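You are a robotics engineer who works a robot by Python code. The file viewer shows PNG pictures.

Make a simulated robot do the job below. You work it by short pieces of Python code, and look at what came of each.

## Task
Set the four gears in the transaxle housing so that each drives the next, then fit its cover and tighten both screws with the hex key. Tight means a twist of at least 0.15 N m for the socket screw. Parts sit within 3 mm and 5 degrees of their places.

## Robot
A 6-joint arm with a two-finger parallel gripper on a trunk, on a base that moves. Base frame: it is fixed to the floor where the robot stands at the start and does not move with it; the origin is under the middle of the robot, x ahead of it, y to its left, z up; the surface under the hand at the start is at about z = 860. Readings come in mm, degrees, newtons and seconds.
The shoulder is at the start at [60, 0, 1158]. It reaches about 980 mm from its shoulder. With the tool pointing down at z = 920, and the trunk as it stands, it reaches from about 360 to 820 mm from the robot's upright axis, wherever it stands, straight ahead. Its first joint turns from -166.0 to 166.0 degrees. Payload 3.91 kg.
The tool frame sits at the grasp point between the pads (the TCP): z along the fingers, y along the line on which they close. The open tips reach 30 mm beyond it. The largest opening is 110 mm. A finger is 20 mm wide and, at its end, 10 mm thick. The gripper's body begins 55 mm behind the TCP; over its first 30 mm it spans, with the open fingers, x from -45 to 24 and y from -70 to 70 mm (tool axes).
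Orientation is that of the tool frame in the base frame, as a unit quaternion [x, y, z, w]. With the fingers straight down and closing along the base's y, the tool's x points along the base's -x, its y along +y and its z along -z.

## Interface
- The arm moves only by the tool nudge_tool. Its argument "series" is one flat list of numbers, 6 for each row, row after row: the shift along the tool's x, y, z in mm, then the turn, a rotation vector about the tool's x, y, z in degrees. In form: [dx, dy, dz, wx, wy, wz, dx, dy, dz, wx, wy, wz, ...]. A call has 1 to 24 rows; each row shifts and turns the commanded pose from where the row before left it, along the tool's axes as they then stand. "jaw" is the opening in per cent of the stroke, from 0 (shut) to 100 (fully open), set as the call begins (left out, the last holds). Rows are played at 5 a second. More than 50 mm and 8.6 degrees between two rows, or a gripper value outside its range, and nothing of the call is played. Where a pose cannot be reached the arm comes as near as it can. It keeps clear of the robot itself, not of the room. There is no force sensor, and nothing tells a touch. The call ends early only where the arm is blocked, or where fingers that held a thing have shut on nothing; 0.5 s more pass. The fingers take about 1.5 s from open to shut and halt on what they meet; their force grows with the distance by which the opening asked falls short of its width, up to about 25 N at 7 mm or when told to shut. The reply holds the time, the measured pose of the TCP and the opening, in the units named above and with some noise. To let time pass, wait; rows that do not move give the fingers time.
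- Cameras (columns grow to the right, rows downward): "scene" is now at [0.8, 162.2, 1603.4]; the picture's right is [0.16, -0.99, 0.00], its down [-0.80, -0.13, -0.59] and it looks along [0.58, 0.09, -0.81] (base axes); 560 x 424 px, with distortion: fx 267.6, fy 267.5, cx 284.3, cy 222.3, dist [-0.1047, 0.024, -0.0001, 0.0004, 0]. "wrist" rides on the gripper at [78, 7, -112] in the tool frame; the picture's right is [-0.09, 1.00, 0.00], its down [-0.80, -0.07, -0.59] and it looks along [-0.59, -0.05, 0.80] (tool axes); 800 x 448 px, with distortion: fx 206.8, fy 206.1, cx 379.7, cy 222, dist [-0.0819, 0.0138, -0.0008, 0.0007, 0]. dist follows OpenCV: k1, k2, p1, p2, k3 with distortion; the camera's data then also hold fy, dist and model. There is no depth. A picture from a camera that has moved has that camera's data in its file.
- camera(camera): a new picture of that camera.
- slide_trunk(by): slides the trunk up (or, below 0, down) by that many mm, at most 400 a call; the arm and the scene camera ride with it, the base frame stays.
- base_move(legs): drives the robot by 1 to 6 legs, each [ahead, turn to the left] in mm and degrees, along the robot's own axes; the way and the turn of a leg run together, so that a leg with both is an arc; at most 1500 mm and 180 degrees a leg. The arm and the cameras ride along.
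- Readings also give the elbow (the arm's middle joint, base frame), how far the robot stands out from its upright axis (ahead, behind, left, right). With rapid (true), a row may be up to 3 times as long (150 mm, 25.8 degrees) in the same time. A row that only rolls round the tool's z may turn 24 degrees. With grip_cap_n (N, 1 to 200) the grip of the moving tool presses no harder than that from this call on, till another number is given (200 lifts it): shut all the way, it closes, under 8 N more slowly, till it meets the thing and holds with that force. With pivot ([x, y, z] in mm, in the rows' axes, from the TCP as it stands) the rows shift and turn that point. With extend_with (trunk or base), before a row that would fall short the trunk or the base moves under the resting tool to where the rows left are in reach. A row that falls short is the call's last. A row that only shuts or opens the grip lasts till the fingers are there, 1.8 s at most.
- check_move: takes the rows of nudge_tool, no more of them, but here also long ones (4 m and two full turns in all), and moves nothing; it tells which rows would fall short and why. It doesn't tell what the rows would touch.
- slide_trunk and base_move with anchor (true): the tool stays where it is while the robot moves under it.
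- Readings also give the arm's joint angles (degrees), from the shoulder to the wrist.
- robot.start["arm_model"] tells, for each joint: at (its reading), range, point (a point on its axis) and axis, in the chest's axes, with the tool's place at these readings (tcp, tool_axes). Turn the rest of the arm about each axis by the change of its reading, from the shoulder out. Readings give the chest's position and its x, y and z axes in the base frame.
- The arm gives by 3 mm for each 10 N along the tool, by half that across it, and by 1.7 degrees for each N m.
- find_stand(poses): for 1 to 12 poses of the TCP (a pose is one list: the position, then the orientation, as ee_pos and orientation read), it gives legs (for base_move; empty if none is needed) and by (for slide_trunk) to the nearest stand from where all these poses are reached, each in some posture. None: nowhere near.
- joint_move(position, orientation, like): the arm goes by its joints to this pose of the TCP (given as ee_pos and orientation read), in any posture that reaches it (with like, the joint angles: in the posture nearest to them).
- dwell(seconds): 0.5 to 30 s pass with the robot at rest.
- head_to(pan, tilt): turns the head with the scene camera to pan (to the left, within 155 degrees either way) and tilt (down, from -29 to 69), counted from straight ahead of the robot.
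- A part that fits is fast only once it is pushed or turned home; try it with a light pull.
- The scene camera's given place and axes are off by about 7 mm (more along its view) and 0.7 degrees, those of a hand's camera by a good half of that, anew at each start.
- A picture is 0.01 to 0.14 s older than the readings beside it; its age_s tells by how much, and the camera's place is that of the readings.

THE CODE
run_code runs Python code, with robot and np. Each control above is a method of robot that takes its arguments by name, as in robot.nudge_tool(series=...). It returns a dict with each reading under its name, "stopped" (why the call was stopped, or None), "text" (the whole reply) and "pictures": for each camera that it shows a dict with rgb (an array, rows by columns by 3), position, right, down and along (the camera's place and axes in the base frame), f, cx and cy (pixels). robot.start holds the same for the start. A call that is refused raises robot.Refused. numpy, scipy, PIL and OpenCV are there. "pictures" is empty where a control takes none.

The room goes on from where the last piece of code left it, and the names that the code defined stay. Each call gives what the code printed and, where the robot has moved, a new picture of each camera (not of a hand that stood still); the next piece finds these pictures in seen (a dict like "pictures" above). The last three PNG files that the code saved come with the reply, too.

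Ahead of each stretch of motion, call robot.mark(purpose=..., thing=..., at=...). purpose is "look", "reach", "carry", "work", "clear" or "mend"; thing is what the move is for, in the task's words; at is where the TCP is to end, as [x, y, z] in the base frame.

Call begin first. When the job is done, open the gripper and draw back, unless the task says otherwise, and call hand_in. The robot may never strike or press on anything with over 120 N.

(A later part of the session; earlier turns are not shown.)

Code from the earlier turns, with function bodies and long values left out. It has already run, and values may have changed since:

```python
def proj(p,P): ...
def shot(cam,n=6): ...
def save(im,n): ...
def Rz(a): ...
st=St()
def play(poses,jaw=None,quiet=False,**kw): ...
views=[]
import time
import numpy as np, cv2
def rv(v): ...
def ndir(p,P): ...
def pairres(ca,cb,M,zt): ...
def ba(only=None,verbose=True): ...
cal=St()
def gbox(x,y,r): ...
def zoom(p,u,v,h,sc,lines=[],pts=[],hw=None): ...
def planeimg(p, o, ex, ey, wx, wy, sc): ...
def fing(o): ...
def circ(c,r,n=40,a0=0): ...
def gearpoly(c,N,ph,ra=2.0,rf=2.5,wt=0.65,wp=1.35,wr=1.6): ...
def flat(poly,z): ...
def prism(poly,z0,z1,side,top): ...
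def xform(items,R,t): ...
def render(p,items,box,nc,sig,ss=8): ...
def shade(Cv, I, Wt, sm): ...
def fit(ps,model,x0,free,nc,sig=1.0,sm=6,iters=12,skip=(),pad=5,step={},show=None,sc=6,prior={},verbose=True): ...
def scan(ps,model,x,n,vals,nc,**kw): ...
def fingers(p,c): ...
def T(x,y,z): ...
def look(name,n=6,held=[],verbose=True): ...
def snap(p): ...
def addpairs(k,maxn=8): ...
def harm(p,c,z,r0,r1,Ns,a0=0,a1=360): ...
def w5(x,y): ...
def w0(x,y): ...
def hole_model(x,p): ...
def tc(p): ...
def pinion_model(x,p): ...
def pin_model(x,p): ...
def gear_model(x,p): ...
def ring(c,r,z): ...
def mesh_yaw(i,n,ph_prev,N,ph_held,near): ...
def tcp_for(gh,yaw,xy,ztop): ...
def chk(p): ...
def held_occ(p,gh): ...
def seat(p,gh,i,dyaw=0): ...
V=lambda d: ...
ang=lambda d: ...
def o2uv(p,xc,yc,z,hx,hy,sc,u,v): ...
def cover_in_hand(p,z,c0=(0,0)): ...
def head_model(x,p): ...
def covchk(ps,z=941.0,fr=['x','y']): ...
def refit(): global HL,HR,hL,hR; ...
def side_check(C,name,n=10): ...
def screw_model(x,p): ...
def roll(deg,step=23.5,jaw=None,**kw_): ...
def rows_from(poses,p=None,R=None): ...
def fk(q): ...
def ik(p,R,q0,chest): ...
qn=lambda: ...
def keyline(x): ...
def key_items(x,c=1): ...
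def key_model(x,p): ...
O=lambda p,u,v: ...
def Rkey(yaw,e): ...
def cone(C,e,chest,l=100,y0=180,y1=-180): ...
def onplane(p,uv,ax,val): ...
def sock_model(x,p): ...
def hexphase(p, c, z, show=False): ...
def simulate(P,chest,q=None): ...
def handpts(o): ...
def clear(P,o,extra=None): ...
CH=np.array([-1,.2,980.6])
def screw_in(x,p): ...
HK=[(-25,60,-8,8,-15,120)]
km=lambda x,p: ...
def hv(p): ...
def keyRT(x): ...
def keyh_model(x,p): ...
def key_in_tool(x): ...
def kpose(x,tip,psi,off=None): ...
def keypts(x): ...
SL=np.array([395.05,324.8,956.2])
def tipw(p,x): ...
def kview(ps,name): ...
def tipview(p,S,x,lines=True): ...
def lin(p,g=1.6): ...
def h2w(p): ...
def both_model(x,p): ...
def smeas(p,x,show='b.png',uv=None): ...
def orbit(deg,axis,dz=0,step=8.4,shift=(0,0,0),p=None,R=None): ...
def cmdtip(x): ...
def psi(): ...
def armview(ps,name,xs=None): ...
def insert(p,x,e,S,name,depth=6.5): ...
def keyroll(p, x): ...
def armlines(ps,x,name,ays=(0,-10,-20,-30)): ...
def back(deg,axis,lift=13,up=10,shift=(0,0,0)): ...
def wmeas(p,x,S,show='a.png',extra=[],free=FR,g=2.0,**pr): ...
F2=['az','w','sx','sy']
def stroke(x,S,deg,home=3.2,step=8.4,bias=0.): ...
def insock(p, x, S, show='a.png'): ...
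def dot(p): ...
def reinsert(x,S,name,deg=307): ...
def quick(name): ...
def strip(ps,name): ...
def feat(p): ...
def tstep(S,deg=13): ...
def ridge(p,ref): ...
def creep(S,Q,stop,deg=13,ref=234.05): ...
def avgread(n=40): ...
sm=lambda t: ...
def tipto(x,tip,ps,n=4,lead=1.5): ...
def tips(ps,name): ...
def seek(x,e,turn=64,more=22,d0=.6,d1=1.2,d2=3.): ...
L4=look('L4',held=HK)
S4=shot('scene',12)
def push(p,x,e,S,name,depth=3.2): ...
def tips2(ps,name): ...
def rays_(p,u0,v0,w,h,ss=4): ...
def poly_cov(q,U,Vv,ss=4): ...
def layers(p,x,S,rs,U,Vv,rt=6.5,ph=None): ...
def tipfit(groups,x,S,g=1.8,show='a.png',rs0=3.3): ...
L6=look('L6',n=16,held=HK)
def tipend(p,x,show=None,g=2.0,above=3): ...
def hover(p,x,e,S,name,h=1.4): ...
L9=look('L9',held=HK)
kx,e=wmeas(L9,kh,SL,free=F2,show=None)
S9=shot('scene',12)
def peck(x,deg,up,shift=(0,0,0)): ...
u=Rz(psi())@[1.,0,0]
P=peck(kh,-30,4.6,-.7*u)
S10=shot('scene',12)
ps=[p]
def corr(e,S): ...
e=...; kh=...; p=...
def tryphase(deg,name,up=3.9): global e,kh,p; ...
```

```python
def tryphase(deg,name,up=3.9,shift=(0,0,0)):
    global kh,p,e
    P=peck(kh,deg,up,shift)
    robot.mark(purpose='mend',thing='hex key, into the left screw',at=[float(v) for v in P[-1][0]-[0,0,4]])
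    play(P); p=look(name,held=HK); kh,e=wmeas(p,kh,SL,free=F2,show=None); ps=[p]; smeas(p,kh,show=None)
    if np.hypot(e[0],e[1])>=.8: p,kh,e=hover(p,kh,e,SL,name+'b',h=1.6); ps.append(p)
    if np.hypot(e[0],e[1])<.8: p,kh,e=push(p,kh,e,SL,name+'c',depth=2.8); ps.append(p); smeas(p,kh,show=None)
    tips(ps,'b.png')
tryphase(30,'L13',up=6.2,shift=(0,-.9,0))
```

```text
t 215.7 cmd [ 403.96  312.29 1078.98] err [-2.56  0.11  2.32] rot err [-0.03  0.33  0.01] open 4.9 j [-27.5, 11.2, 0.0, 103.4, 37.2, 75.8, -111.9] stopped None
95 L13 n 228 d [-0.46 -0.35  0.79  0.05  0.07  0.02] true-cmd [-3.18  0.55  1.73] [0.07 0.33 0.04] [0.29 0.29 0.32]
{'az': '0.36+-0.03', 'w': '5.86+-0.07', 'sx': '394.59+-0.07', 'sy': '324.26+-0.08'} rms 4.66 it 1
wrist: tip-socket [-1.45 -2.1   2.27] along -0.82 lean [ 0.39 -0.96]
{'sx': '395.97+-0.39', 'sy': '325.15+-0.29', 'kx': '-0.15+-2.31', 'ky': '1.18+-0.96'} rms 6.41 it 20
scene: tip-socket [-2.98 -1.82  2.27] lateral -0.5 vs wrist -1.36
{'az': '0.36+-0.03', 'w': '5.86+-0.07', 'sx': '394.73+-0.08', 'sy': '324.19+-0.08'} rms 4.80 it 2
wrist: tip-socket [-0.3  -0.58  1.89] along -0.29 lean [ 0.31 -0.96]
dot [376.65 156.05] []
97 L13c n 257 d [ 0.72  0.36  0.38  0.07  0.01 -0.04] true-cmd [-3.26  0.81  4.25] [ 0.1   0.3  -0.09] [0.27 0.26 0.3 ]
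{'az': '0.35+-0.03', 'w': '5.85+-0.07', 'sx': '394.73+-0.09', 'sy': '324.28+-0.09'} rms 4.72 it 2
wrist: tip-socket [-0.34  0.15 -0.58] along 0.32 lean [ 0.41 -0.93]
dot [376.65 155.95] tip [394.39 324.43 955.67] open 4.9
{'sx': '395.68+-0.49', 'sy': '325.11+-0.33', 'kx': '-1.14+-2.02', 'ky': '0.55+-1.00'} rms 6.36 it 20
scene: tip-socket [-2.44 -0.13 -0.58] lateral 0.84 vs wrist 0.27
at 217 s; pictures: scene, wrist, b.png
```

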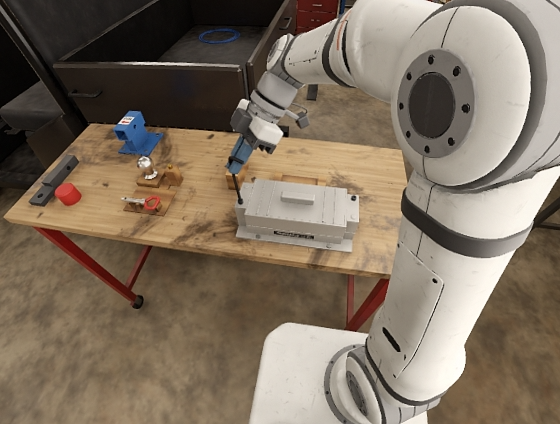

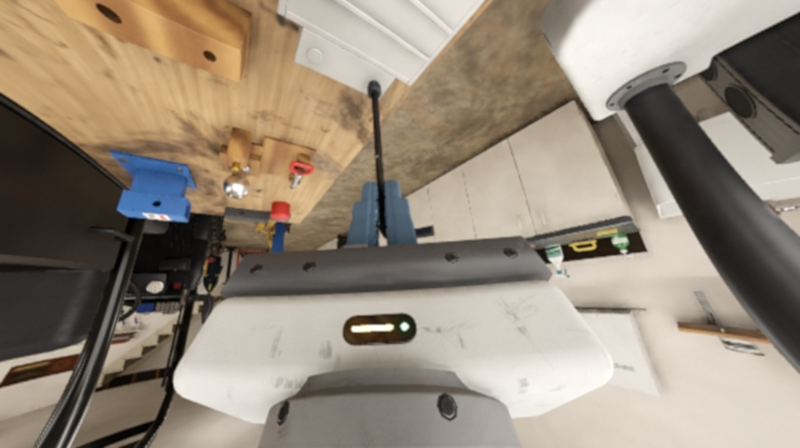

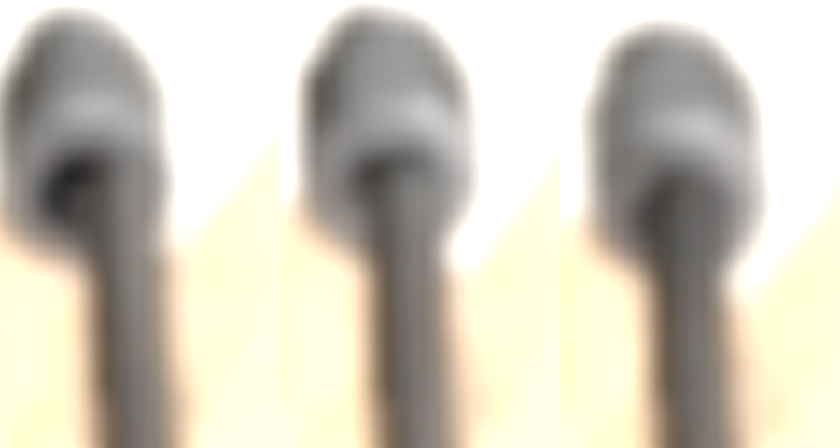

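```python
BIAS=np.array([-.2,.05,0])
def twistpush(p,x,e,S,name,deg=8,depth=3.):
    c=corr(e-BIAS,S); tt=key_in_tool(x)[1]; t0=cmdtip(x)+c-[0,0,e[2]]; P=[]
    for a,d in [(0,-.7),(0,.2),(.25,.5),(.5,.8),(.75,1.15),(1,1.6),(1,depth)]:
        R=Rz(a*deg)@st.R; P.append((t0-[0,0,d]-R@tt,R))
    play(P); p=look(name,held=HK); x,e=wmeas(p,x,S,free=F2,show=None); print('psi',psi(),'dot',dot(p),'tip',tipw(p,x)[0],'open',p['open']); return p,x,e
def tryat(ps_,name,deg=8):
    global kh,p,e
    up=tipw(p,kh)[0][2]-cmdtip(kh)[2]-1.6+1.6-e[2]; P=[(st.p+[0,0,up*f],st.R) for f in (.6,1)]
    n=int(np.ceil(abs((ps_-psi()+180)%360-180)/7.5)); P+=[(a+[0,0,up],R) for a,R in tipto(kh,cmdtip(kh),ps_,n,1.)]
    robot.mark(purpose='mend',thing='hex key, into the left screw',at=[float(v) for v in P[-1][0]-[0,0,4]])
    play(P,quiet=True); p=look(name,held=HK); kh,e=wmeas(p,kh,SL,free=F2,show=None); ps=[p]
    if np.hypot(*(e-BIAS)[:2])>=.9: p,kh,e=hover(p,kh,e-BIAS,SL,name+'b',h=1.4); ps.append(p)
    if np.hypot(*(e-BIAS)[:2])<.9: p,kh,e=twistpush(p,kh,e,SL,name+'c',deg); ps.append(p)
    tips(ps,'b.png')
tryat(147,'L14')
```

```text
98 L14 n 313 d [ 0.76 -1.17 -0.88 -0.01  0.07  0.02] true-cmd [-2.2  -0.04  1.51] [0.06 0.35 0.32] [0.23 0.23 0.23]
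{'az': '0.36+-0.03', 'w': '5.77+-0.07', 'sx': '394.87+-0.08', 'sy': '324.18+-0.06'} rms 4.25 it 2
wrist: tip-socket [ 0.42 -0.75  1.6 ] along -0.76 lean [-0.35  0.07]
{'az': '0.35+-0.03', 'w': '5.77+-0.07', 'sx': '395.07+-0.08', 'sy': '324.21+-0.06'} rms 4.30 it 2
wrist: tip-socket [-0.04  0.35  1.42] along 0.22 lean [-0.39  0.1 ]
dot [376.65 155.95] [(232.4, 23)]
t 220.5 cmd [ 410.54  317.74 1073.59] err [-3.24 -0.24  5.21] rot err [-0.03  0.34  0.05] open 4.9 j [-29.9, 20.5, 0.0, 91.4, 30.1, 92.0, -130.3] stopped None
100 L14c n 396 d [ 0.57 -0.03  0.35  0.05  0.05 -0.02] true-cmd [-2.57  0.87  4.07] [0.03 0.42 0.01] [0.2  0.21 0.21]
{'az': '0.40+-0.03', 'w': '5.81+-0.08', 'sx': '394.91+-0.07', 'sy': '324.30+-0.06'} rms 4.31 it 3
wrist: tip-socket [-0.62  0.47 -0.44] along 0.76 lean [-0.4   0.07]
psi 154.87320938550494 dot [376.55 155.85] tip [394.29 324.77 955.81] open 4.9
at 221 s; pictures: scene, wrist, b.png
```

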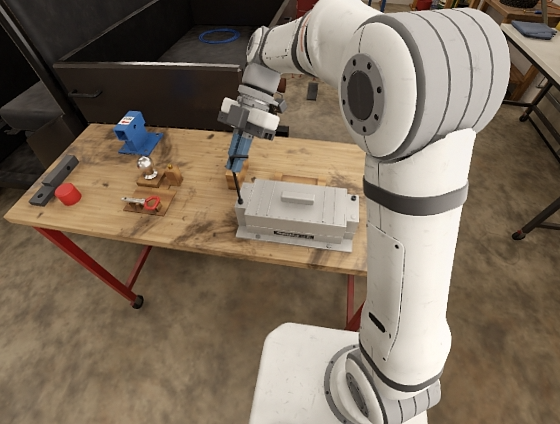

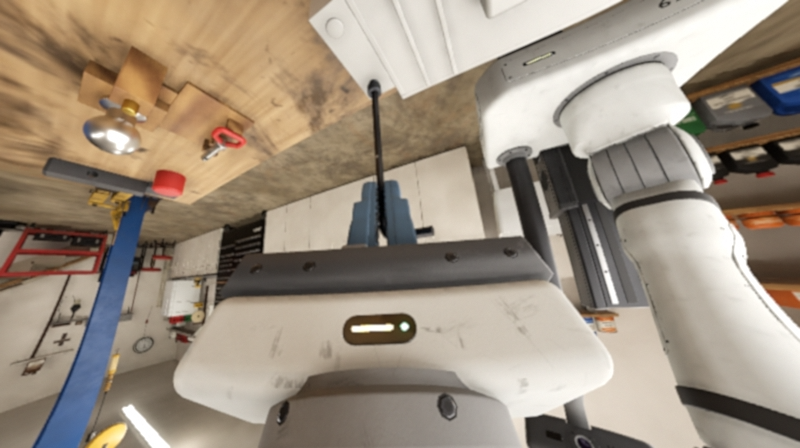

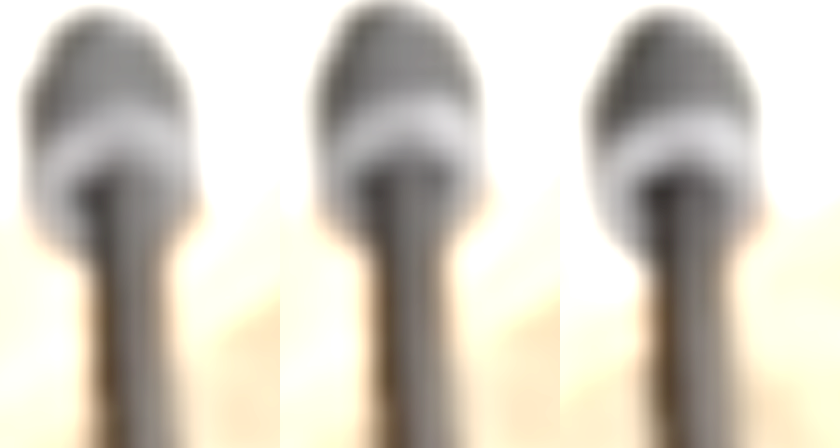

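```python
VN={v['name']:v for v in views}
k16=dict(kh,y=155.01,z=875.55,x=549.66,ax=2.84,ay=-21,az=.13)
tipfit([[VN['r16b'],VN['r16d']]],k16,np.array([451.05,54.7,952.75]),show='a.png')
for n_ in ('r16b','r16d'): wmeas(VN[n_],k16,np.array([451.05,54.7,952.75]),free=F2,show=None)
tipfit([[VN['L13'],VN['L13b'],VN['L13c']]],kh,np.array([394.7,324.3,956.25]),show='b.png')
tipfit([[VN['L14'],VN['L14b'],VN['L14c']]],kh,np.array([394.9,324.3,956.25]),show='s.png')
tipfit([[VN['L7'],VN['L8'],VN['L8c']]],dict(kh,ax=6.52),np.array([395.1,324.8,956.25]),show=None)
```

```text
rs,sig,sharp,rt,w [3.85 1.16 0.23 6.01 5.73] ax/az [3.63 0.13] +- [0.05 0.03] cost 551.3458725852106 col [ 0.73  0.04  0.24  0.05 -0.22  0.02  0.01 -0.02]
r16b [ 0.08 -0.27 -0.  ] e [ 1.19 -0.28  2.54] along -1.2
r16d [ 0.02 -0.07  0.  ] e [ 1.55 -0.71 -3.25] along -1.71
{'az': '0.11+-0.01', 'w': '5.74+-0.04', 'sx': '451.11+-0.07', 'sy': '54.70+-0.06'} rms 5.15 it 1
wrist: tip-socket [-0.14  0.01  2.49] along 0.13 lean [ 1.38 -0.51]
{'az': '0.13+-0.02', 'w': '5.77+-0.04', 'sx': '451.09+-0.06', 'sy': '54.70+-0.06'} rms 5.29 it 1
wrist: tip-socket [ 0.2  -0.19 -3.29] along -0.26 lean [ 1.38 -0.33]
rs,sig,sharp,rt,w [ 4.43  1.08 -0.13  6.88  5.49] ax/az [8.29 0.29] +- [0.16 0.05] cost 1039.6960519188203 col [ 0.41  0.06  0.12  0.02  0.01  0.04  0.   -0.25]
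L13 [ 0.45 -0.06 -0.07] e [-1.23 -3.33  2.31] along -1.92
L13b [0.46 0.02 0.06] e [ 0.05 -1.97  1.93] along -1.6
L13c [0.56 0.07 0.  ] e [-0.09 -1.19 -0.54] along -0.9
rs,sig,sharp,rt,w [1.81 1.19 1.75 6.02 6.48] ax/az [8.08 0.25] +- [0.03 0.02] cost 731.11184117686 col [ 0.22  0.06  0.15 -0.03  0.04  0.06  0.    0.02]
L14 [-0.44 -1.18  0.04] e [ 1.62 -0.44  1.6 ] along -1.61
L14b [-0.03 -1.72 -0.08] e [0.97 1.24 1.42] along -0.15
L14c [-0.11 -1.42  0.03] e [ 0.36  1.2  -0.44] along 0.18
rs,sig,sharp,rt,w [ 3.8   0.91 -0.19  6.5   6.63] ax/az [5.29 0.39] +- [0.22 0.03] cost 415.1385528936116 col [0.65 0.02 0.15 0.03 0.01 0.04 0.   0.01]
L7 [-0.12 -0.12  0.01] e [-1.09  0.53  1.99] along 0.96
L8 [-0.37 -0.06  0.03] e [-1.72  0.4   1.92] along 1.6
L8c [-0.14  0.25 -0.05] e [-2.35 -0.57 -0.34] along 2.42
at 221 s; pictures: a.png, b.png, s.png
```

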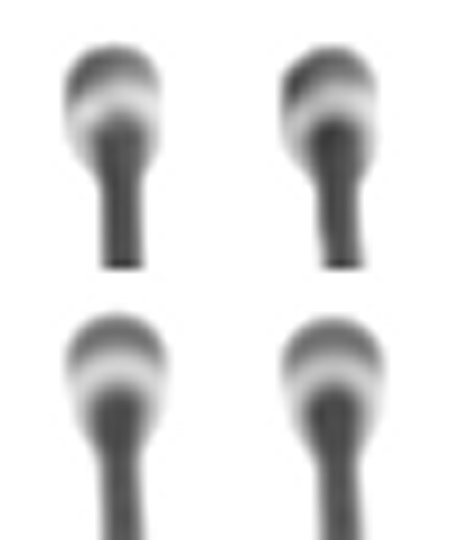

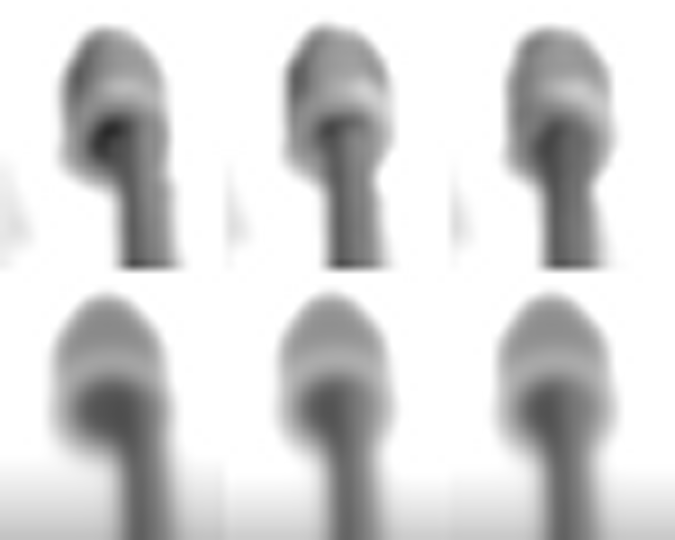

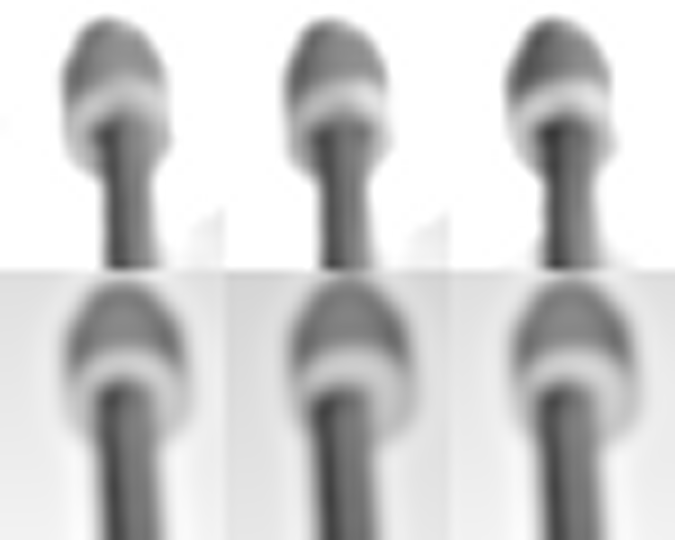

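```python
from scipy.ndimage import map_coordinates, gaussian_filter1d
def edges(p,rows,uc,hw,g=2.0):
    I=((np.asarray(p['rgb'],float)/255)**g).mean(2); us=np.arange(uc-hw-4,uc+hw+4,.05); out=[]
    for v in rows:
        a=map_coordinates(I,[np.full_like(us,v),us],order=3); d=np.gradient(a); o=[]
        for sg,c in ((-1,uc-hw),(1,uc+hw)):
            for it in range(4):
                w=np.clip(sg*d,0,None)**2*(abs(us-c)<2.2); c=(w*us).sum()/w.sum()
            o.append(c)
        out.append(o)
    return np.array(out)
def latoff(p,S):
    u,v=proj(p,np.array([S]))[0]; sc=np.linalg.norm(proj(p,np.array([S+p['right']]))[0]-[u,v])
    H=edges(p,v+np.array([-2,-1,0,1.]),u,6.5*sc); rows=np.arange(int(v+8),int(v+45)); K=np.array([edges(p,[r],u+.045*(r-v),3.3*sc*(1+(r-v)/200))[0] for r in rows])
    c=np.polyfit(rows-v,K.mean(1),1); return (c[1]-H.mean()-.5*c[0])/sc, np.ptp(H,axis=1).mean()/sc, c[0]
for n_,z in (('r6b',954.9),('r8',954.9),('r10',954.7),('r11',953.8),('r14',953.8),('r15',952.75),('r16d',952.75),('Wc',952.2),('Wd',951.7),('Wf',951.7)): print(n_,round(ang(VN[n_]['R'][:,2])),np.round(latoff(VN[n_],np.array([451,54.7,z])),3))
for v in views[77:]:
    print(v['name'],round(ang(v['R'][:,2])),np.round(latoff(v,np.array([394.7,324.5,956.2])),3))
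```

```text
r6b 149 [ 0.47 12.88  0.05]
r8 86 [ 0.35 12.68  0.05]
r10 94 [ 0.15 12.85  0.05]
r11 -152 [ 0.32 12.27  0.06]
r14 155 [ 0.28 12.89  0.05]
r15 -151 [ 0.37 12.15  0.06]
r16d 155 [ 0.19 12.74  0.06]
Wc -15 [ 0.18 12.66  0.06]
Wd -138 [ 0.34 11.73  0.06]
Wf -148 [ 0.27 12.68  0.06]
L1 -171 [-0.23 12.8   0.06]
L2 -171 [ 0.7  12.59  0.06]
L3 -171 [ 0.72 12.49  0.06]
L4 104 [ 0.3  12.81  0.06]
L5 -168 [-0.92 12.52  0.06]
L5b -168 [ 0.96 12.77  0.06]
L5c -168 [ 0.71 12.61  0.06]
L6 -168 [ nan 12.7  nan]
L7 -168 [-0.41 12.8   0.06]
L8 -168 [-0.51 12.92  0.07]
L8c -168 [ 0.13 12.43  0.07]
L9 142 [-0.03 12.37  0.07]
L10 112 [-0.66 12.73  0.06]
L11 112 [-0.28 12.8   0.06]
L11c 112 [ 0.49 12.64  0.05]
L12 97 [-0.44 12.73  0.07]
L12b 97 [ 0.23 12.79  0.07]
L12c 97 [ 0.43 12.77  0.07]
L13 127 [ 1.61 12.6   0.07]
L13b 127 [ 0.83 12.52  0.06]
L13c 127 [ 0.36 12.44  0.06]
L14 147 [ 0.46 12.67  0.07]
L14b 147 [-0.21 12.38  0.07]
L14c 155 [ 0.22 12.54  0.06]
at 221 s; pictures: none, as the robot has not moved
```

```python
t_=time.time(); ba(list(range(76,len(views))),False); print(time.time()-t_)
import io, contextlib
for v in views[76:]:
    n_=v['name']; i=int(''.join(c for c in n_ if c.isdigit())); ax=5.2 if i<4 else 6.52 if i<9 else 7.5
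    with contextlib.redirect_stdout(io.StringIO()): x_,e_=wmeas(v,dict(kh,ax=ax),SL,free=F2,show=None)
    u=Rz(ang(v['R'][:,2]))@[1,0,0]
    print(n_,round(ang(v['R'][:,2])),'e',e_,'along %.2f'%(e_@u),'screw %.2f %.2f'%(x_['sx'],x_['sy']),'true-cmd',v['t']-v['cmd'][0],'px',proj(v,np.array([[x_['sx'],x_['sy'],SL[2]]]))[0],dot(v))
```

```text
2.4090092182159424
L0 -173 e [ 4.13  0.54 15.51] along -4.16 screw 395.04 324.61 true-cmd [-1.79  1.54  1.21] px [374.28  90.02] [376.85 156.45]
L1 -171 e [-1.81  0.18  1.38] along 1.76 screw 395.00 324.79 true-cmd [-1.77  1.41  0.84] px [374.77  94.28] [376.85 156.45]
L2 -171 e [-1.77 -0.54  0.1 ] along 1.83 screw 395.08 324.71 true-cmd [-2.04  0.71  4.13] px [374.06  95.25] [376.85 156.45]
L3 -171 e [-0.57 -0.44  1.25] along 0.63 screw 395.07 324.74 true-cmd [-1.8   0.86  0.7 ] px [374.03  95.47] [376.85 156.45]
L4 104 e [ 0.12 -1.23  0.33] along -1.23 screw 394.19 324.36 true-cmd [-2.62  0.85  3.85] px [374.55  95.57] [376.75 156.35]
L5 -168 e [1.21 1.39 3.04] along -1.47 screw 395.06 324.89 true-cmd [-2.76  2.51  1.52] px [375.39  93.66] [376.55 156.25]
L5b -168 e [ 1.63 -0.38  1.08] along -1.52 screw 395.08 324.90 true-cmd [-2.72  1.52  1.39] px [373.64  95.36] [376.55 156.15]
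L5c -168 e [2.44 0.02 0.18] along -2.39 screw 395.08 324.88 true-cmd [-1.83  1.47  3.8 ] px [373.98  96.8 ] [376.65 156.15]
L6 -168 e [-0.08  0.42 21.39] along -0.01 screw 395.01 324.83 true-cmd [-3.16  1.38  0.08] px [373.74  78.95] [376.55 156.25]
L7 -168 e [1.01 0.77 1.89] along -1.15 screw 395.06 324.90 true-cmd [-1.79  2.03  0.48] px [374.84  94.27] [376.55 156.15]
L8 -168 e [0.09 0.79 1.82] along -0.25 screw 395.12 324.80 true-cmd [-1.98  2.51  1.24] px [374.98  93.48] [376.55 156.15]
L8c -168 e [-0.31  0.07 -0.43] along 0.29 screw 395.12 324.86 true-cmd [-2.17  2.38  2.75] px [374.37  94.79] [376.65 156.15]
L9 142 e [-0.07  0.12 -0.8 ] along 0.13 screw 395.02 324.19 true-cmd [-2.23  1.75  3.36] px [374.12  93.6 ] [376.65 156.05]
L10 112 e [ 1.32 -1.14  1.86] along -1.55 screw 394.54 324.35 true-cmd [-2.78  1.78  1.53] px [375.01  92.97] [376.85 156.05]
L11 112 e [0.61 0.13 1.21] along -0.10 screw 394.23 324.33 true-cmd [-2.8   2.14  1.78] px [374.71  92.17] [376.85 156.05]
L11c 112 e [-0.14 -0.04 -0.51] along 0.02 screw 394.28 324.55 true-cmd [-3.12  2.13  4.06] px [373.99  93.48] [376.75 156.05]
L12 97 e [ 0.57 -1.11  2.22] along -1.17 screw 394.19 324.19 true-cmd [-2.09  0.81  2.89] px [374.47  92.39] [376.65 156.05]
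L12b 97 e [-0.03 -0.13  0.79] along -0.12 screw 394.18 324.23 true-cmd [-2.33  1.04  2.76] px [373.92  92.6 ] [376.75 155.95]
L12c 97 e [-0.3   0.12  0.61] along 0.15 screw 394.21 324.14 true-cmd [-2.93  0.45  6.17] px [373.67  92.51] [376.65 156.05]
L13 127 e [-1.43 -2.13  2.33] along -0.83 screw 394.60 324.24 true-cmd [-3.12  0.51  1.78] px [371.43  92.35] [376.75 155.95]
L13b 127 e [-0.29 -0.59  1.92] along -0.29 screw 394.73 324.17 true-cmd [-2.79  0.45  2.04] px [373.34  91.95] [376.65 156.05]
L13c 127 e [-0.32  0.14 -0.56] along 0.30 screw 394.72 324.27 true-cmd [-3.25  0.8   4.26] px [373.86  93.27] [376.65 155.95]
L14 147 e [ 0.39 -0.73  1.56] along -0.72 screw 394.94 324.19 true-cmd [-2.12 -0.    1.47] px [373.59  92.55] [376.65 155.95]
L14b 147 e [-0.04  0.35  1.43] along 0.22 screw 395.08 324.21 true-cmd [-1.92  0.45  1.53] px [374.24  91.73] [376.65 155.95]
L14c 155 e [-0.63  0.47 -0.45] along 0.77 screw 394.93 324.30 true-cmd [-2.56  0.88  4.07] px [374.08  92.75] [376.55 155.85]
at 221 s; pictures: none, as the robot has not moved
```

```python
kh,e=wmeas(p,dict(kh,ax=7.7),SL,free=F2,show=None)
BIAS=np.array([-.05,.05,0])
tryat(160,'L15')
```

```text
{'az': '0.39+-0.03', 'w': '5.80+-0.08', 'sx': '394.94+-0.07', 'sy': '324.30+-0.06'} rms 4.31 it 2
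wrist: tip-socket [-0.3   0.3  -0.45] along 0.4 lean [-0.22 -0.02]
101 L15 n 455 d [ 0.8  -0.76  0.35 -0.02  0.02 -0.02] true-cmd [-1.89  1.66  1.3 ] [0.26 0.07 0.12] [0.2  0.2  0.21]
{'az': '0.37+-0.03', 'w': '5.78+-0.09', 'sx': '394.98+-0.08', 'sy': '324.46+-0.07'} rms 4.43 it 2
wrist: tip-socket [1.04 1.36 1.34] along -0.51 lean [-0.08  0.25]
{'az': '0.38+-0.03', 'w': '5.79+-0.08', 'sx': '395.00+-0.08', 'sy': '324.35+-0.06'} rms 4.45 it 2
wrist: tip-socket [-0.14  0.22  2.15] along 0.21 lean [-0.03  0.31]
dot [376.65 155.95] [(232.5, 31)]
t 223.8 cmd [ 411.26  319.62 1073.07] err [-3.16  0.98  4.93] rot err [0.31 0.22 0.05] open 4.9 j [-31.8, 23.9, 0.0, 86.4, 25.8, 98.2, -138.9] stopped None
103 L15c n 492 d [ 0.57 -0.11 -0.45 -0.09  0.05 -0.13] true-cmd [-1.72  1.52  4.97] [0.35 0.4  0.03] [0.18 0.17 0.19]
{'az': '0.42+-0.04', 'w': '5.82+-0.09', 'sx': '395.05+-0.08', 'sy': '324.68+-0.06'} rms 4.66 it 2
wrist: tip-socket [-0.27  0.21 -0.  ] along 0.31 lean [-0.4   0.37]
psi 167.92927213086367 dot [376.65 155.85] tip [394.79 324.89 956.25] open 4.9
at 224 s; pictures: scene, wrist, b.png
```

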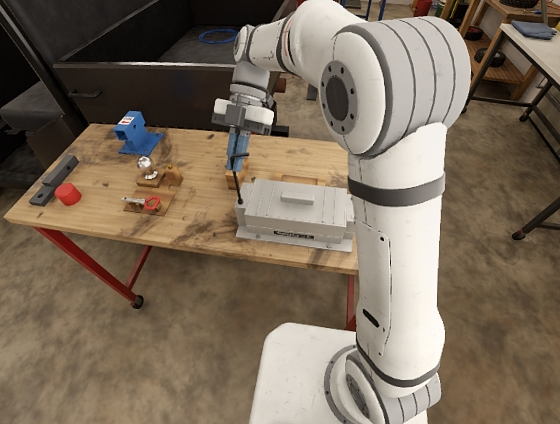

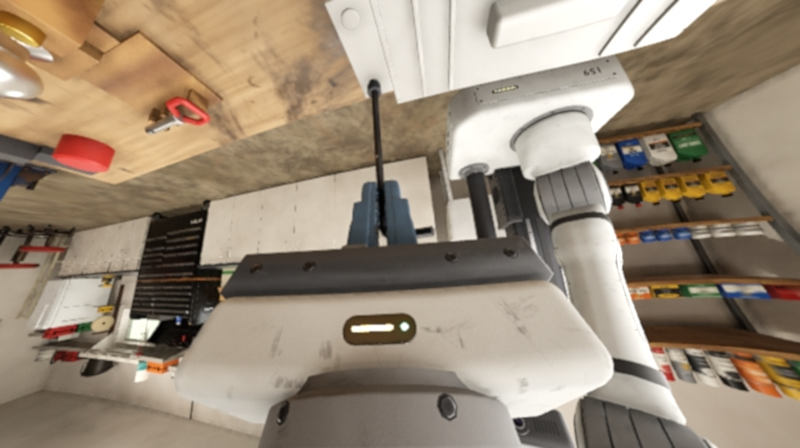

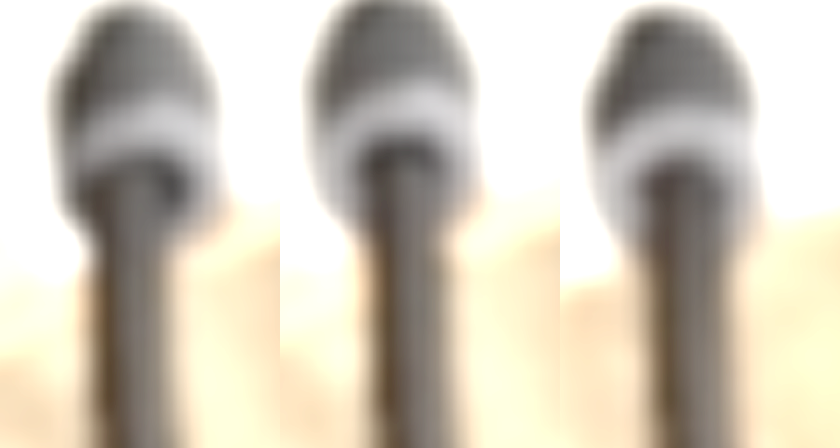

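```python
tryat(194.5,'L16',deg=5)
```

```text
104 L16 n 469 d [-0.72  0.71  0.7  -0.05  0.05 -0.14] true-cmd [-1.75  3.08  1.26] [-0.09  0.17  0.09] [0.2  0.18 0.19]
{'az': '0.39+-0.04', 'w': '5.86+-0.09', 'sx': '395.21+-0.08', 'sy': '324.90+-0.06'} rms 4.90 it 2
wrist: tip-socket [0.08 0.57 1.31] along -0.21 lean [-0.16 -0.12]
t 227.1 cmd [ 410.68  327.01 1073.85] err [-3.18  1.59  1.95] rot err [0.14 0.38 0.18] open 4.9 j [-38.4, 29.8, 0.0, 77.2, 12.3, 109.1, -161.0] stopped None
105 L16c n 377 d [ 0.03 -0.63 -0.1  -0.03 -0.03  0.02] true-cmd [-2.48  2.32  0.9 ] [0.11 0.51 0.25] [0.23 0.2  0.22]
{'az': '0.36+-0.04', 'w': '5.88+-0.08', 'sx': '395.28+-0.09', 'sy': '325.01+-0.07'} rms 5.64 it 2
wrist: tip-socket [-1.52 -0.35 -3.29] along 1.55 lean [-0.49  0.06]
psi -160.53241746964994 dot [376.65 155.75] tip [393.76 324.67 952.96] open 4.9
at 227 s; pictures: scene, wrist, b.png
```

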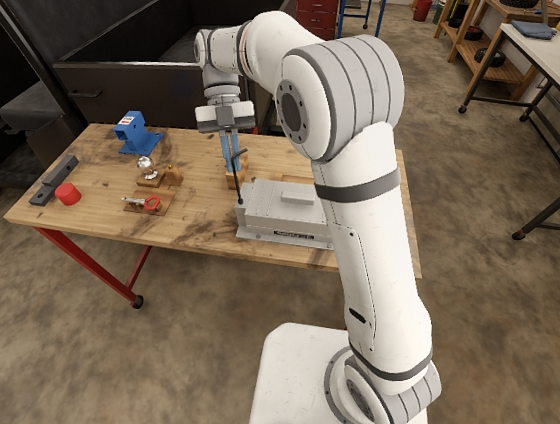

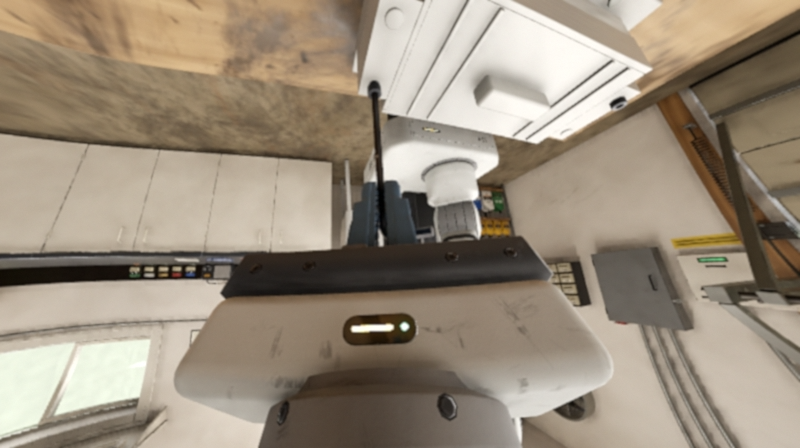

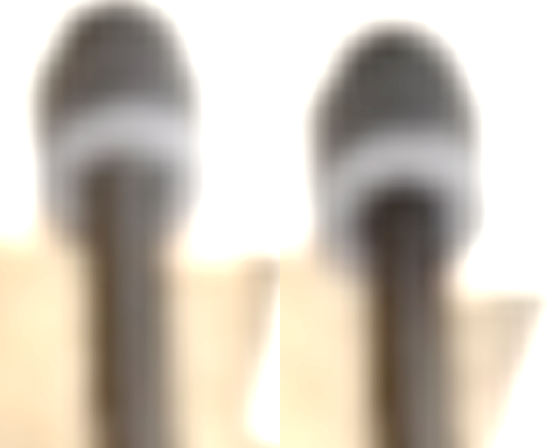

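```python
kh=insock(p,kh,SL,show=None); Lin=p
tt=key_in_tool(kh)[1]; A_=[];b_=[]
for v in views[55:]:
    o=(v['t']+v['R']@tt)-(v['cmd'][0]+v['cmd'][1]@tt); ps_=np.radians(ang(v['R'][:,2])); c,s=np.cos(ps_),np.sin(ps_); L=float(v['t'][1]>200)
    if v['name'] in('Wd','We','Wf'): continue
    w=2 if v['name'] in('r3','r4','r11','r15','Wc','L4','L9','L10','L12') else .7
    A_+=[w*np.array([1-L,0,L,0,c,-s]),w*np.array([0,1-L,0,L,s,c])]; b_+=[w*o[0],w*o[1]]
co=np.linalg.lstsq(np.array(A_),np.array(b_),rcond=None)[0]; print(co, np.std(np.array(A_)@co-b_))
Rk,_=key_in_tool(kh); corner=tt-Rk[:,1]*kh['L']; print('corner in tool',corner,'dir',Rk[:,1],'short',Rk[:,0])
for y in (0,10,15,20,30,40,45,50): print(y,corner+Rk[:,1]*y)
```

```text
{'az': '0.36+-0.04', 'w': '5.89+-0.08', 'sx': '395.28+-0.09', 'sy': '325.01+-0.07'} rms 5.64 it 2
wrist: tip-socket [-1.52 -0.35 -3.29] along 1.55 lean [-0.49  0.05]
{'az': '0.33+-0.04', 'w': '5.85+-0.08', 'sx': '395.28+-0.09', 'sy': '325.01+-0.07'} rms 5.64 it 2
wrist: tip-socket [-0.04  0.12 -3.3 ] along 0.0 lean [0.3  0.31]
ax 8.53 dot [376.65 155.75] tip [395.23 325.13 952.95] open 4.9 psi -160.5
[-2.23  1.39 -2.77  1.75  0.5  -0.08] 0.7812130526941523
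corner in tool [-20.56   0.    -2.6 ] dir [0.62 0.   0.78] short [ 0.33  0.91 -0.27]
0 [-20.56   0.    -2.6 ]
10 [-14.32   0.01   5.21]
15 [-11.2    0.01   9.12]
20 [-8.08  0.01 13.03]
30 [-1.84  0.01 20.84]
40 [ 4.4   0.01 28.65]
45 [ 7.52  0.01 32.56]
50 [10.64  0.01 36.47]
at 227 s; pictures: none, as the robot has not moved
```

```python
st.off=np.array([-2.8,1.75,1.0]); SL[:]=[394.7,324.6,956.35]
P=stroke(kh,SL,-307,home=3.0,bias=-1.5); J=simulate(P,CH); print(clear(P,5,keypts(kh)),J[::6],J[-1])
ok=abs(J[:,5]).max()<165 and J[:,6].max()<.5
if ok:
    robot.mark(purpose='work',thing='left screw, with the hex key',at=[float(v) for v in P[-1][0]])
    play(P); SL[2]-=301*1.25/360
    p=look('L17',held=HK); kh=insock(p,kh,SL,show=None); print(feat(p)); strip([Lin,p],'b.png')
```

```text
{'key-box': (11.9, 14), 'key-ears': (3.3, 39), 'key-sL': (0.0, 0)} [[ -38.11   30.05   77.24   11.93  108.63 -161.07    0.  ]
 [ -30.54   23.06   88.71   27.64   95.08 -135.66    0.  ]
 [ -25.77    7.88  110.27   42.84   66.27 -105.96    0.  ]
 [ -35.66   -6.05  126.03   35.2    29.21  -53.16    0.  ]
 [ -55.77   -3.57  123.56  -43.5    38.27   72.87    0.  ]
 [ -61.35   11.96  105.04  -39.9    74.18  113.63    0.  ]
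 [ -54.66   26.37   83.86  -23.26  100.86  143.56    0.  ]] [-50.27  30.25  77.61 -14.29 108.11 157.88   0.  ]
t 232.4 cmd [ 382.62  317.14 1070.03] err [-4.12  0.76  3.27] rot err [ 0.18 -0.11  0.22] open 5.0 j [-53.6, -5.9, 0.0, 125.5, -38.7, 32.2, 60.4] stopped None
t 236.2 cmd [ 402.32  338.04 1069.58] err [-2.32  0.26  3.32] rot err [0.37 0.06 0.28] open 5.0 j [-50.7, 29.8, 0.0, 77.8, -14.1, 108.3, 157.8] stopped None
106 L17 n 555 d [-1.1   0.82 -0.81 -0.13 -0.08  0.11] true-cmd [-3.38  1.7   2.77] [0.05 0.17 0.41] [0.22 0.29 0.41]
{'az': '0.07+-0.02', 'w': '5.62+-0.05', 'sx': '394.65+-0.08', 'sy': '325.37+-0.09'} rms 7.21 it 4
wrist: tip-socket [ 0.11  0.55 -4.65] along -0.55 lean [ 0.07 -0.02]
{'az': '0.09+-0.02', 'w': '5.63+-0.05', 'sx': '394.67+-0.08', 'sy': '325.40+-0.09'} rms 7.21 it 3
wrist: tip-socket [-0.1  -0.   -4.65] along 0.03 lean [-0.03 -0.3 ]
ax 8.23 dot [376.55 155.85] tip [394.58 325.4  950.66] open 5.0 psi -107.6
[[(np.float64(228.0), -17), (np.float64(232.7), 34), (np.float64(236.9), -24)]]
at 236 s; pictures: scene, wrist, b.png
```

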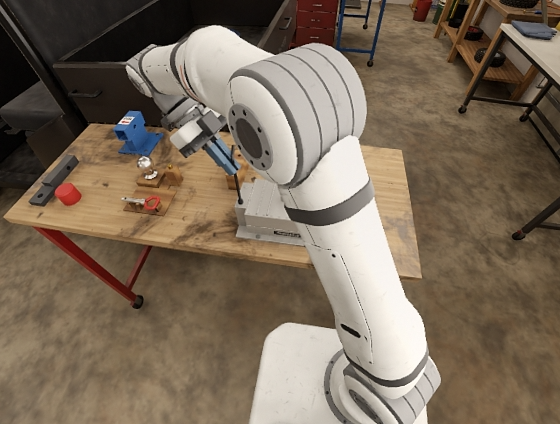

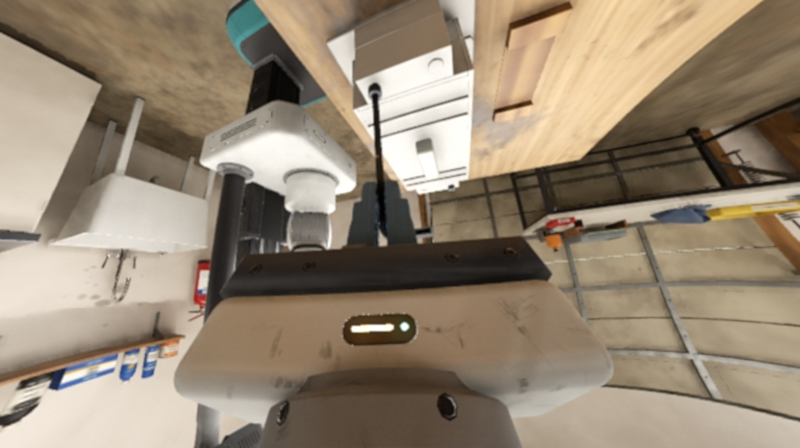

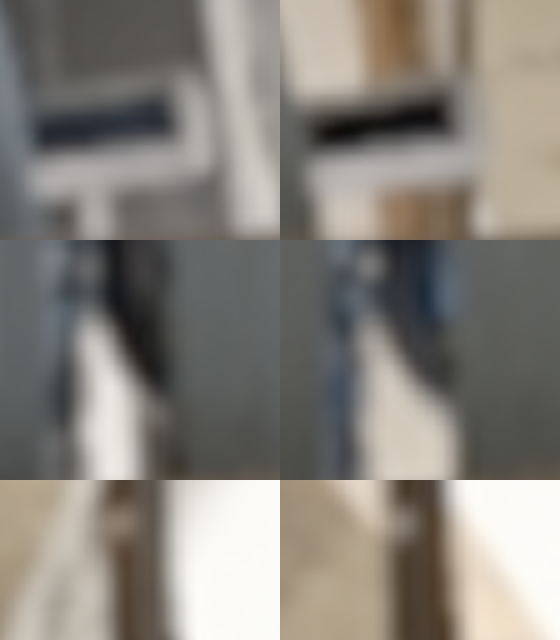

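```python
OFFL=np.array([-2.4,2.4,0.])
def swingback(x,S,name,deg=306,h=21.):
    play([(st.p+[0,0,d],st.R) for d in (2,5,8,12)],quiet=True); dz=(st.m-st.p)[2]; print('lift err',dz)
    if dz<-2: raise RuntimeError('key stuck')
    tt=key_in_tool(x)[1]; up=S[2]+h-1-cmdtip(x)[2]; P=orbit(deg,S-st.off,up,15.1); d=S+[.5,.3,0]-OFFL-(P[-1][0]+P[-1][1]@tt); d[2]=0
    play(orbit(deg,S-st.off,up,15.1,d),rapid=True)
    p=look(name,n=12,held=HK); x,e=wmeas(p,x,S,free=F2,show=None); y=tipend(p,x,'a.png'); print(dot(p),[(float(a),b) for a,b in feat(p)[0] if 229<a<235]); return p,x,y
robot.mark(purpose='work',thing='hex key, back for the next stroke on the left screw',at=[float(v) for v in orbit(306,SL-st.off,3)[-1][0]])
p,kh,ky=swingback(kh,SL,'L18'); tips([p],'b.png')
```

```text
lift err 3.9160695764351203
t 242.5 cmd [ 411.69  327.65 1097.  ] err [-4.19 -0.05  3.6 ] rot err [-0.02 -0.16  0.31] open 4.9 j [-38.3, 29.3, 0.0, 74.3, 13.1, 112.7, -159.3] stopped None
107 L18 n 299 d [ 0.61 -0.79 -0.02 -0.06 -0.01 -0.05] true-cmd [-3.49  2.24  2.41] [ 0.07 -0.03  0.38] [0.29 0.25 0.26]
{'az': '0.38+-0.03', 'w': '5.83+-0.07', 'sx': '395.16+-0.08', 'sy': '324.89+-0.07'} rms 5.43 it 2
wrist: tip-socket [-1.13  0.43 22.4 ] along 0.94 lean [-0.27  0.03]
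tipend ax,az,w [ 8.54 -0.55  8.65] +- [0.09 0.03 0.12]
[376.35 155.05] [(232.1, 28)]
at 242 s; pictures: scene, wrist, a.png, b.png
```

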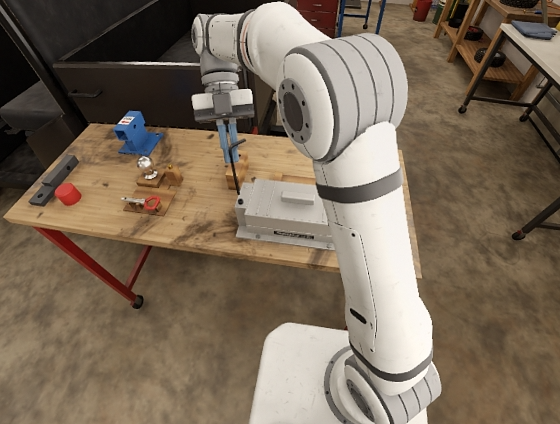

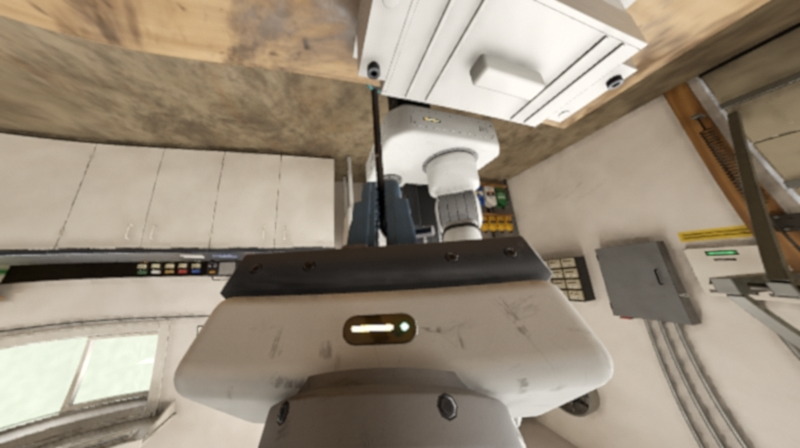

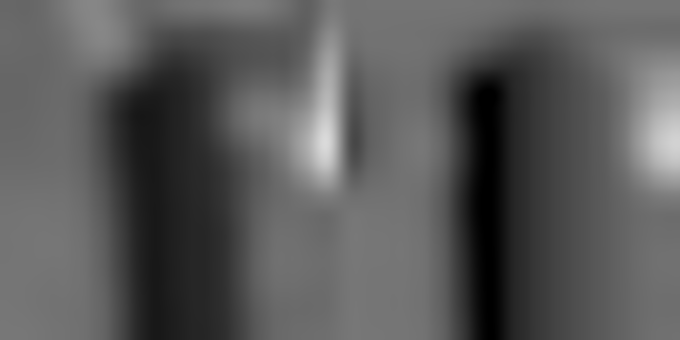

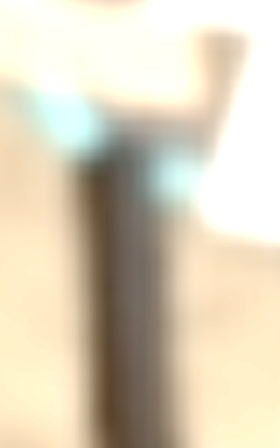

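```python
print([(float(a),b) for a,b in feat(Lin)[0] if 229<a<235])
kh,e=wmeas(p,dict(kh,ax=8.7),SL,free=F2,show=None); L18=p
robot.mark(purpose='work',thing='hex key, into the left screw',at=[float(v) for v in st.p-e-[0,0,3]])
p,kh,e=hover(p,kh,e,SL,'L19',h=15.)
def red(p): return dict(p,rgb=np.repeat(p['rgb'][:,:,:1],3,2))
ky=tipend(red(p),kh,'a.png',above=1); tipend(red(L6),dict(kh,ax=6.5)); save(np.hstack([zoom(q_,376,88,16,14,hw=14) for q_ in (L18,p,red(p))]),'b.png')
def sview(S_,v,x):
    S_=dict(S_,position=S_['position']-cal.soff); Rk,tt=key_in_tool(x); c=tt-Rk[:,1]*x['L']; W=lambda P:np.array(P,float)@v['R'].T+v['t']
    L=[W([c+Rk[:,0]*x['S'],c,tt])]+[W([[-10,y,-20],[-10,y,30],[10,y,30],[10,y,-20]]) for y in (0,12.5)]
    u_,v_=proj(S_,W([[0,0,25]]))[0]; return np.vstack([zoom(S_,u_,v_,24,10,l,hw=22) for l in ([],L)])
save(np.hstack([sview(S4,L4,dict(kh,ax=6.5)),sview(S10,VN['L10'],dict(kh,ax=7.5)),sview(S9,L9,dict(kh,ax=7.5))]),'s.png')
```

```text
[(232.85, 29)]
{'az': '0.36+-0.04', 'w': '5.81+-0.07', 'sx': '395.17+-0.08', 'sy': '324.89+-0.07'} rms 5.46 it 2
wrist: tip-socket [-0.3   0.67 22.4 ] along 0.08 lean [0.18 0.16]
{'az': '0.35+-0.04', 'w': '5.84+-0.07', 'sx': '395.12+-0.08', 'sy': '324.94+-0.07'} rms 5.61 it 2
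wrist: tip-socket [ 0.02  0.17 15.75] along -0.07 lean [0.21 0.05]
dot [376.35 155.05] [(232.1, 29)]
tipend ax,az,w [ 7.61 -0.24  8.16] +- [0.09 0.04 0.13]
tipend ax,az,w [6.47 0.3  5.73] +- [0.02 0.01 0.03]
at 243 s; pictures: scene, wrist, a.png, b.png, s.png
```

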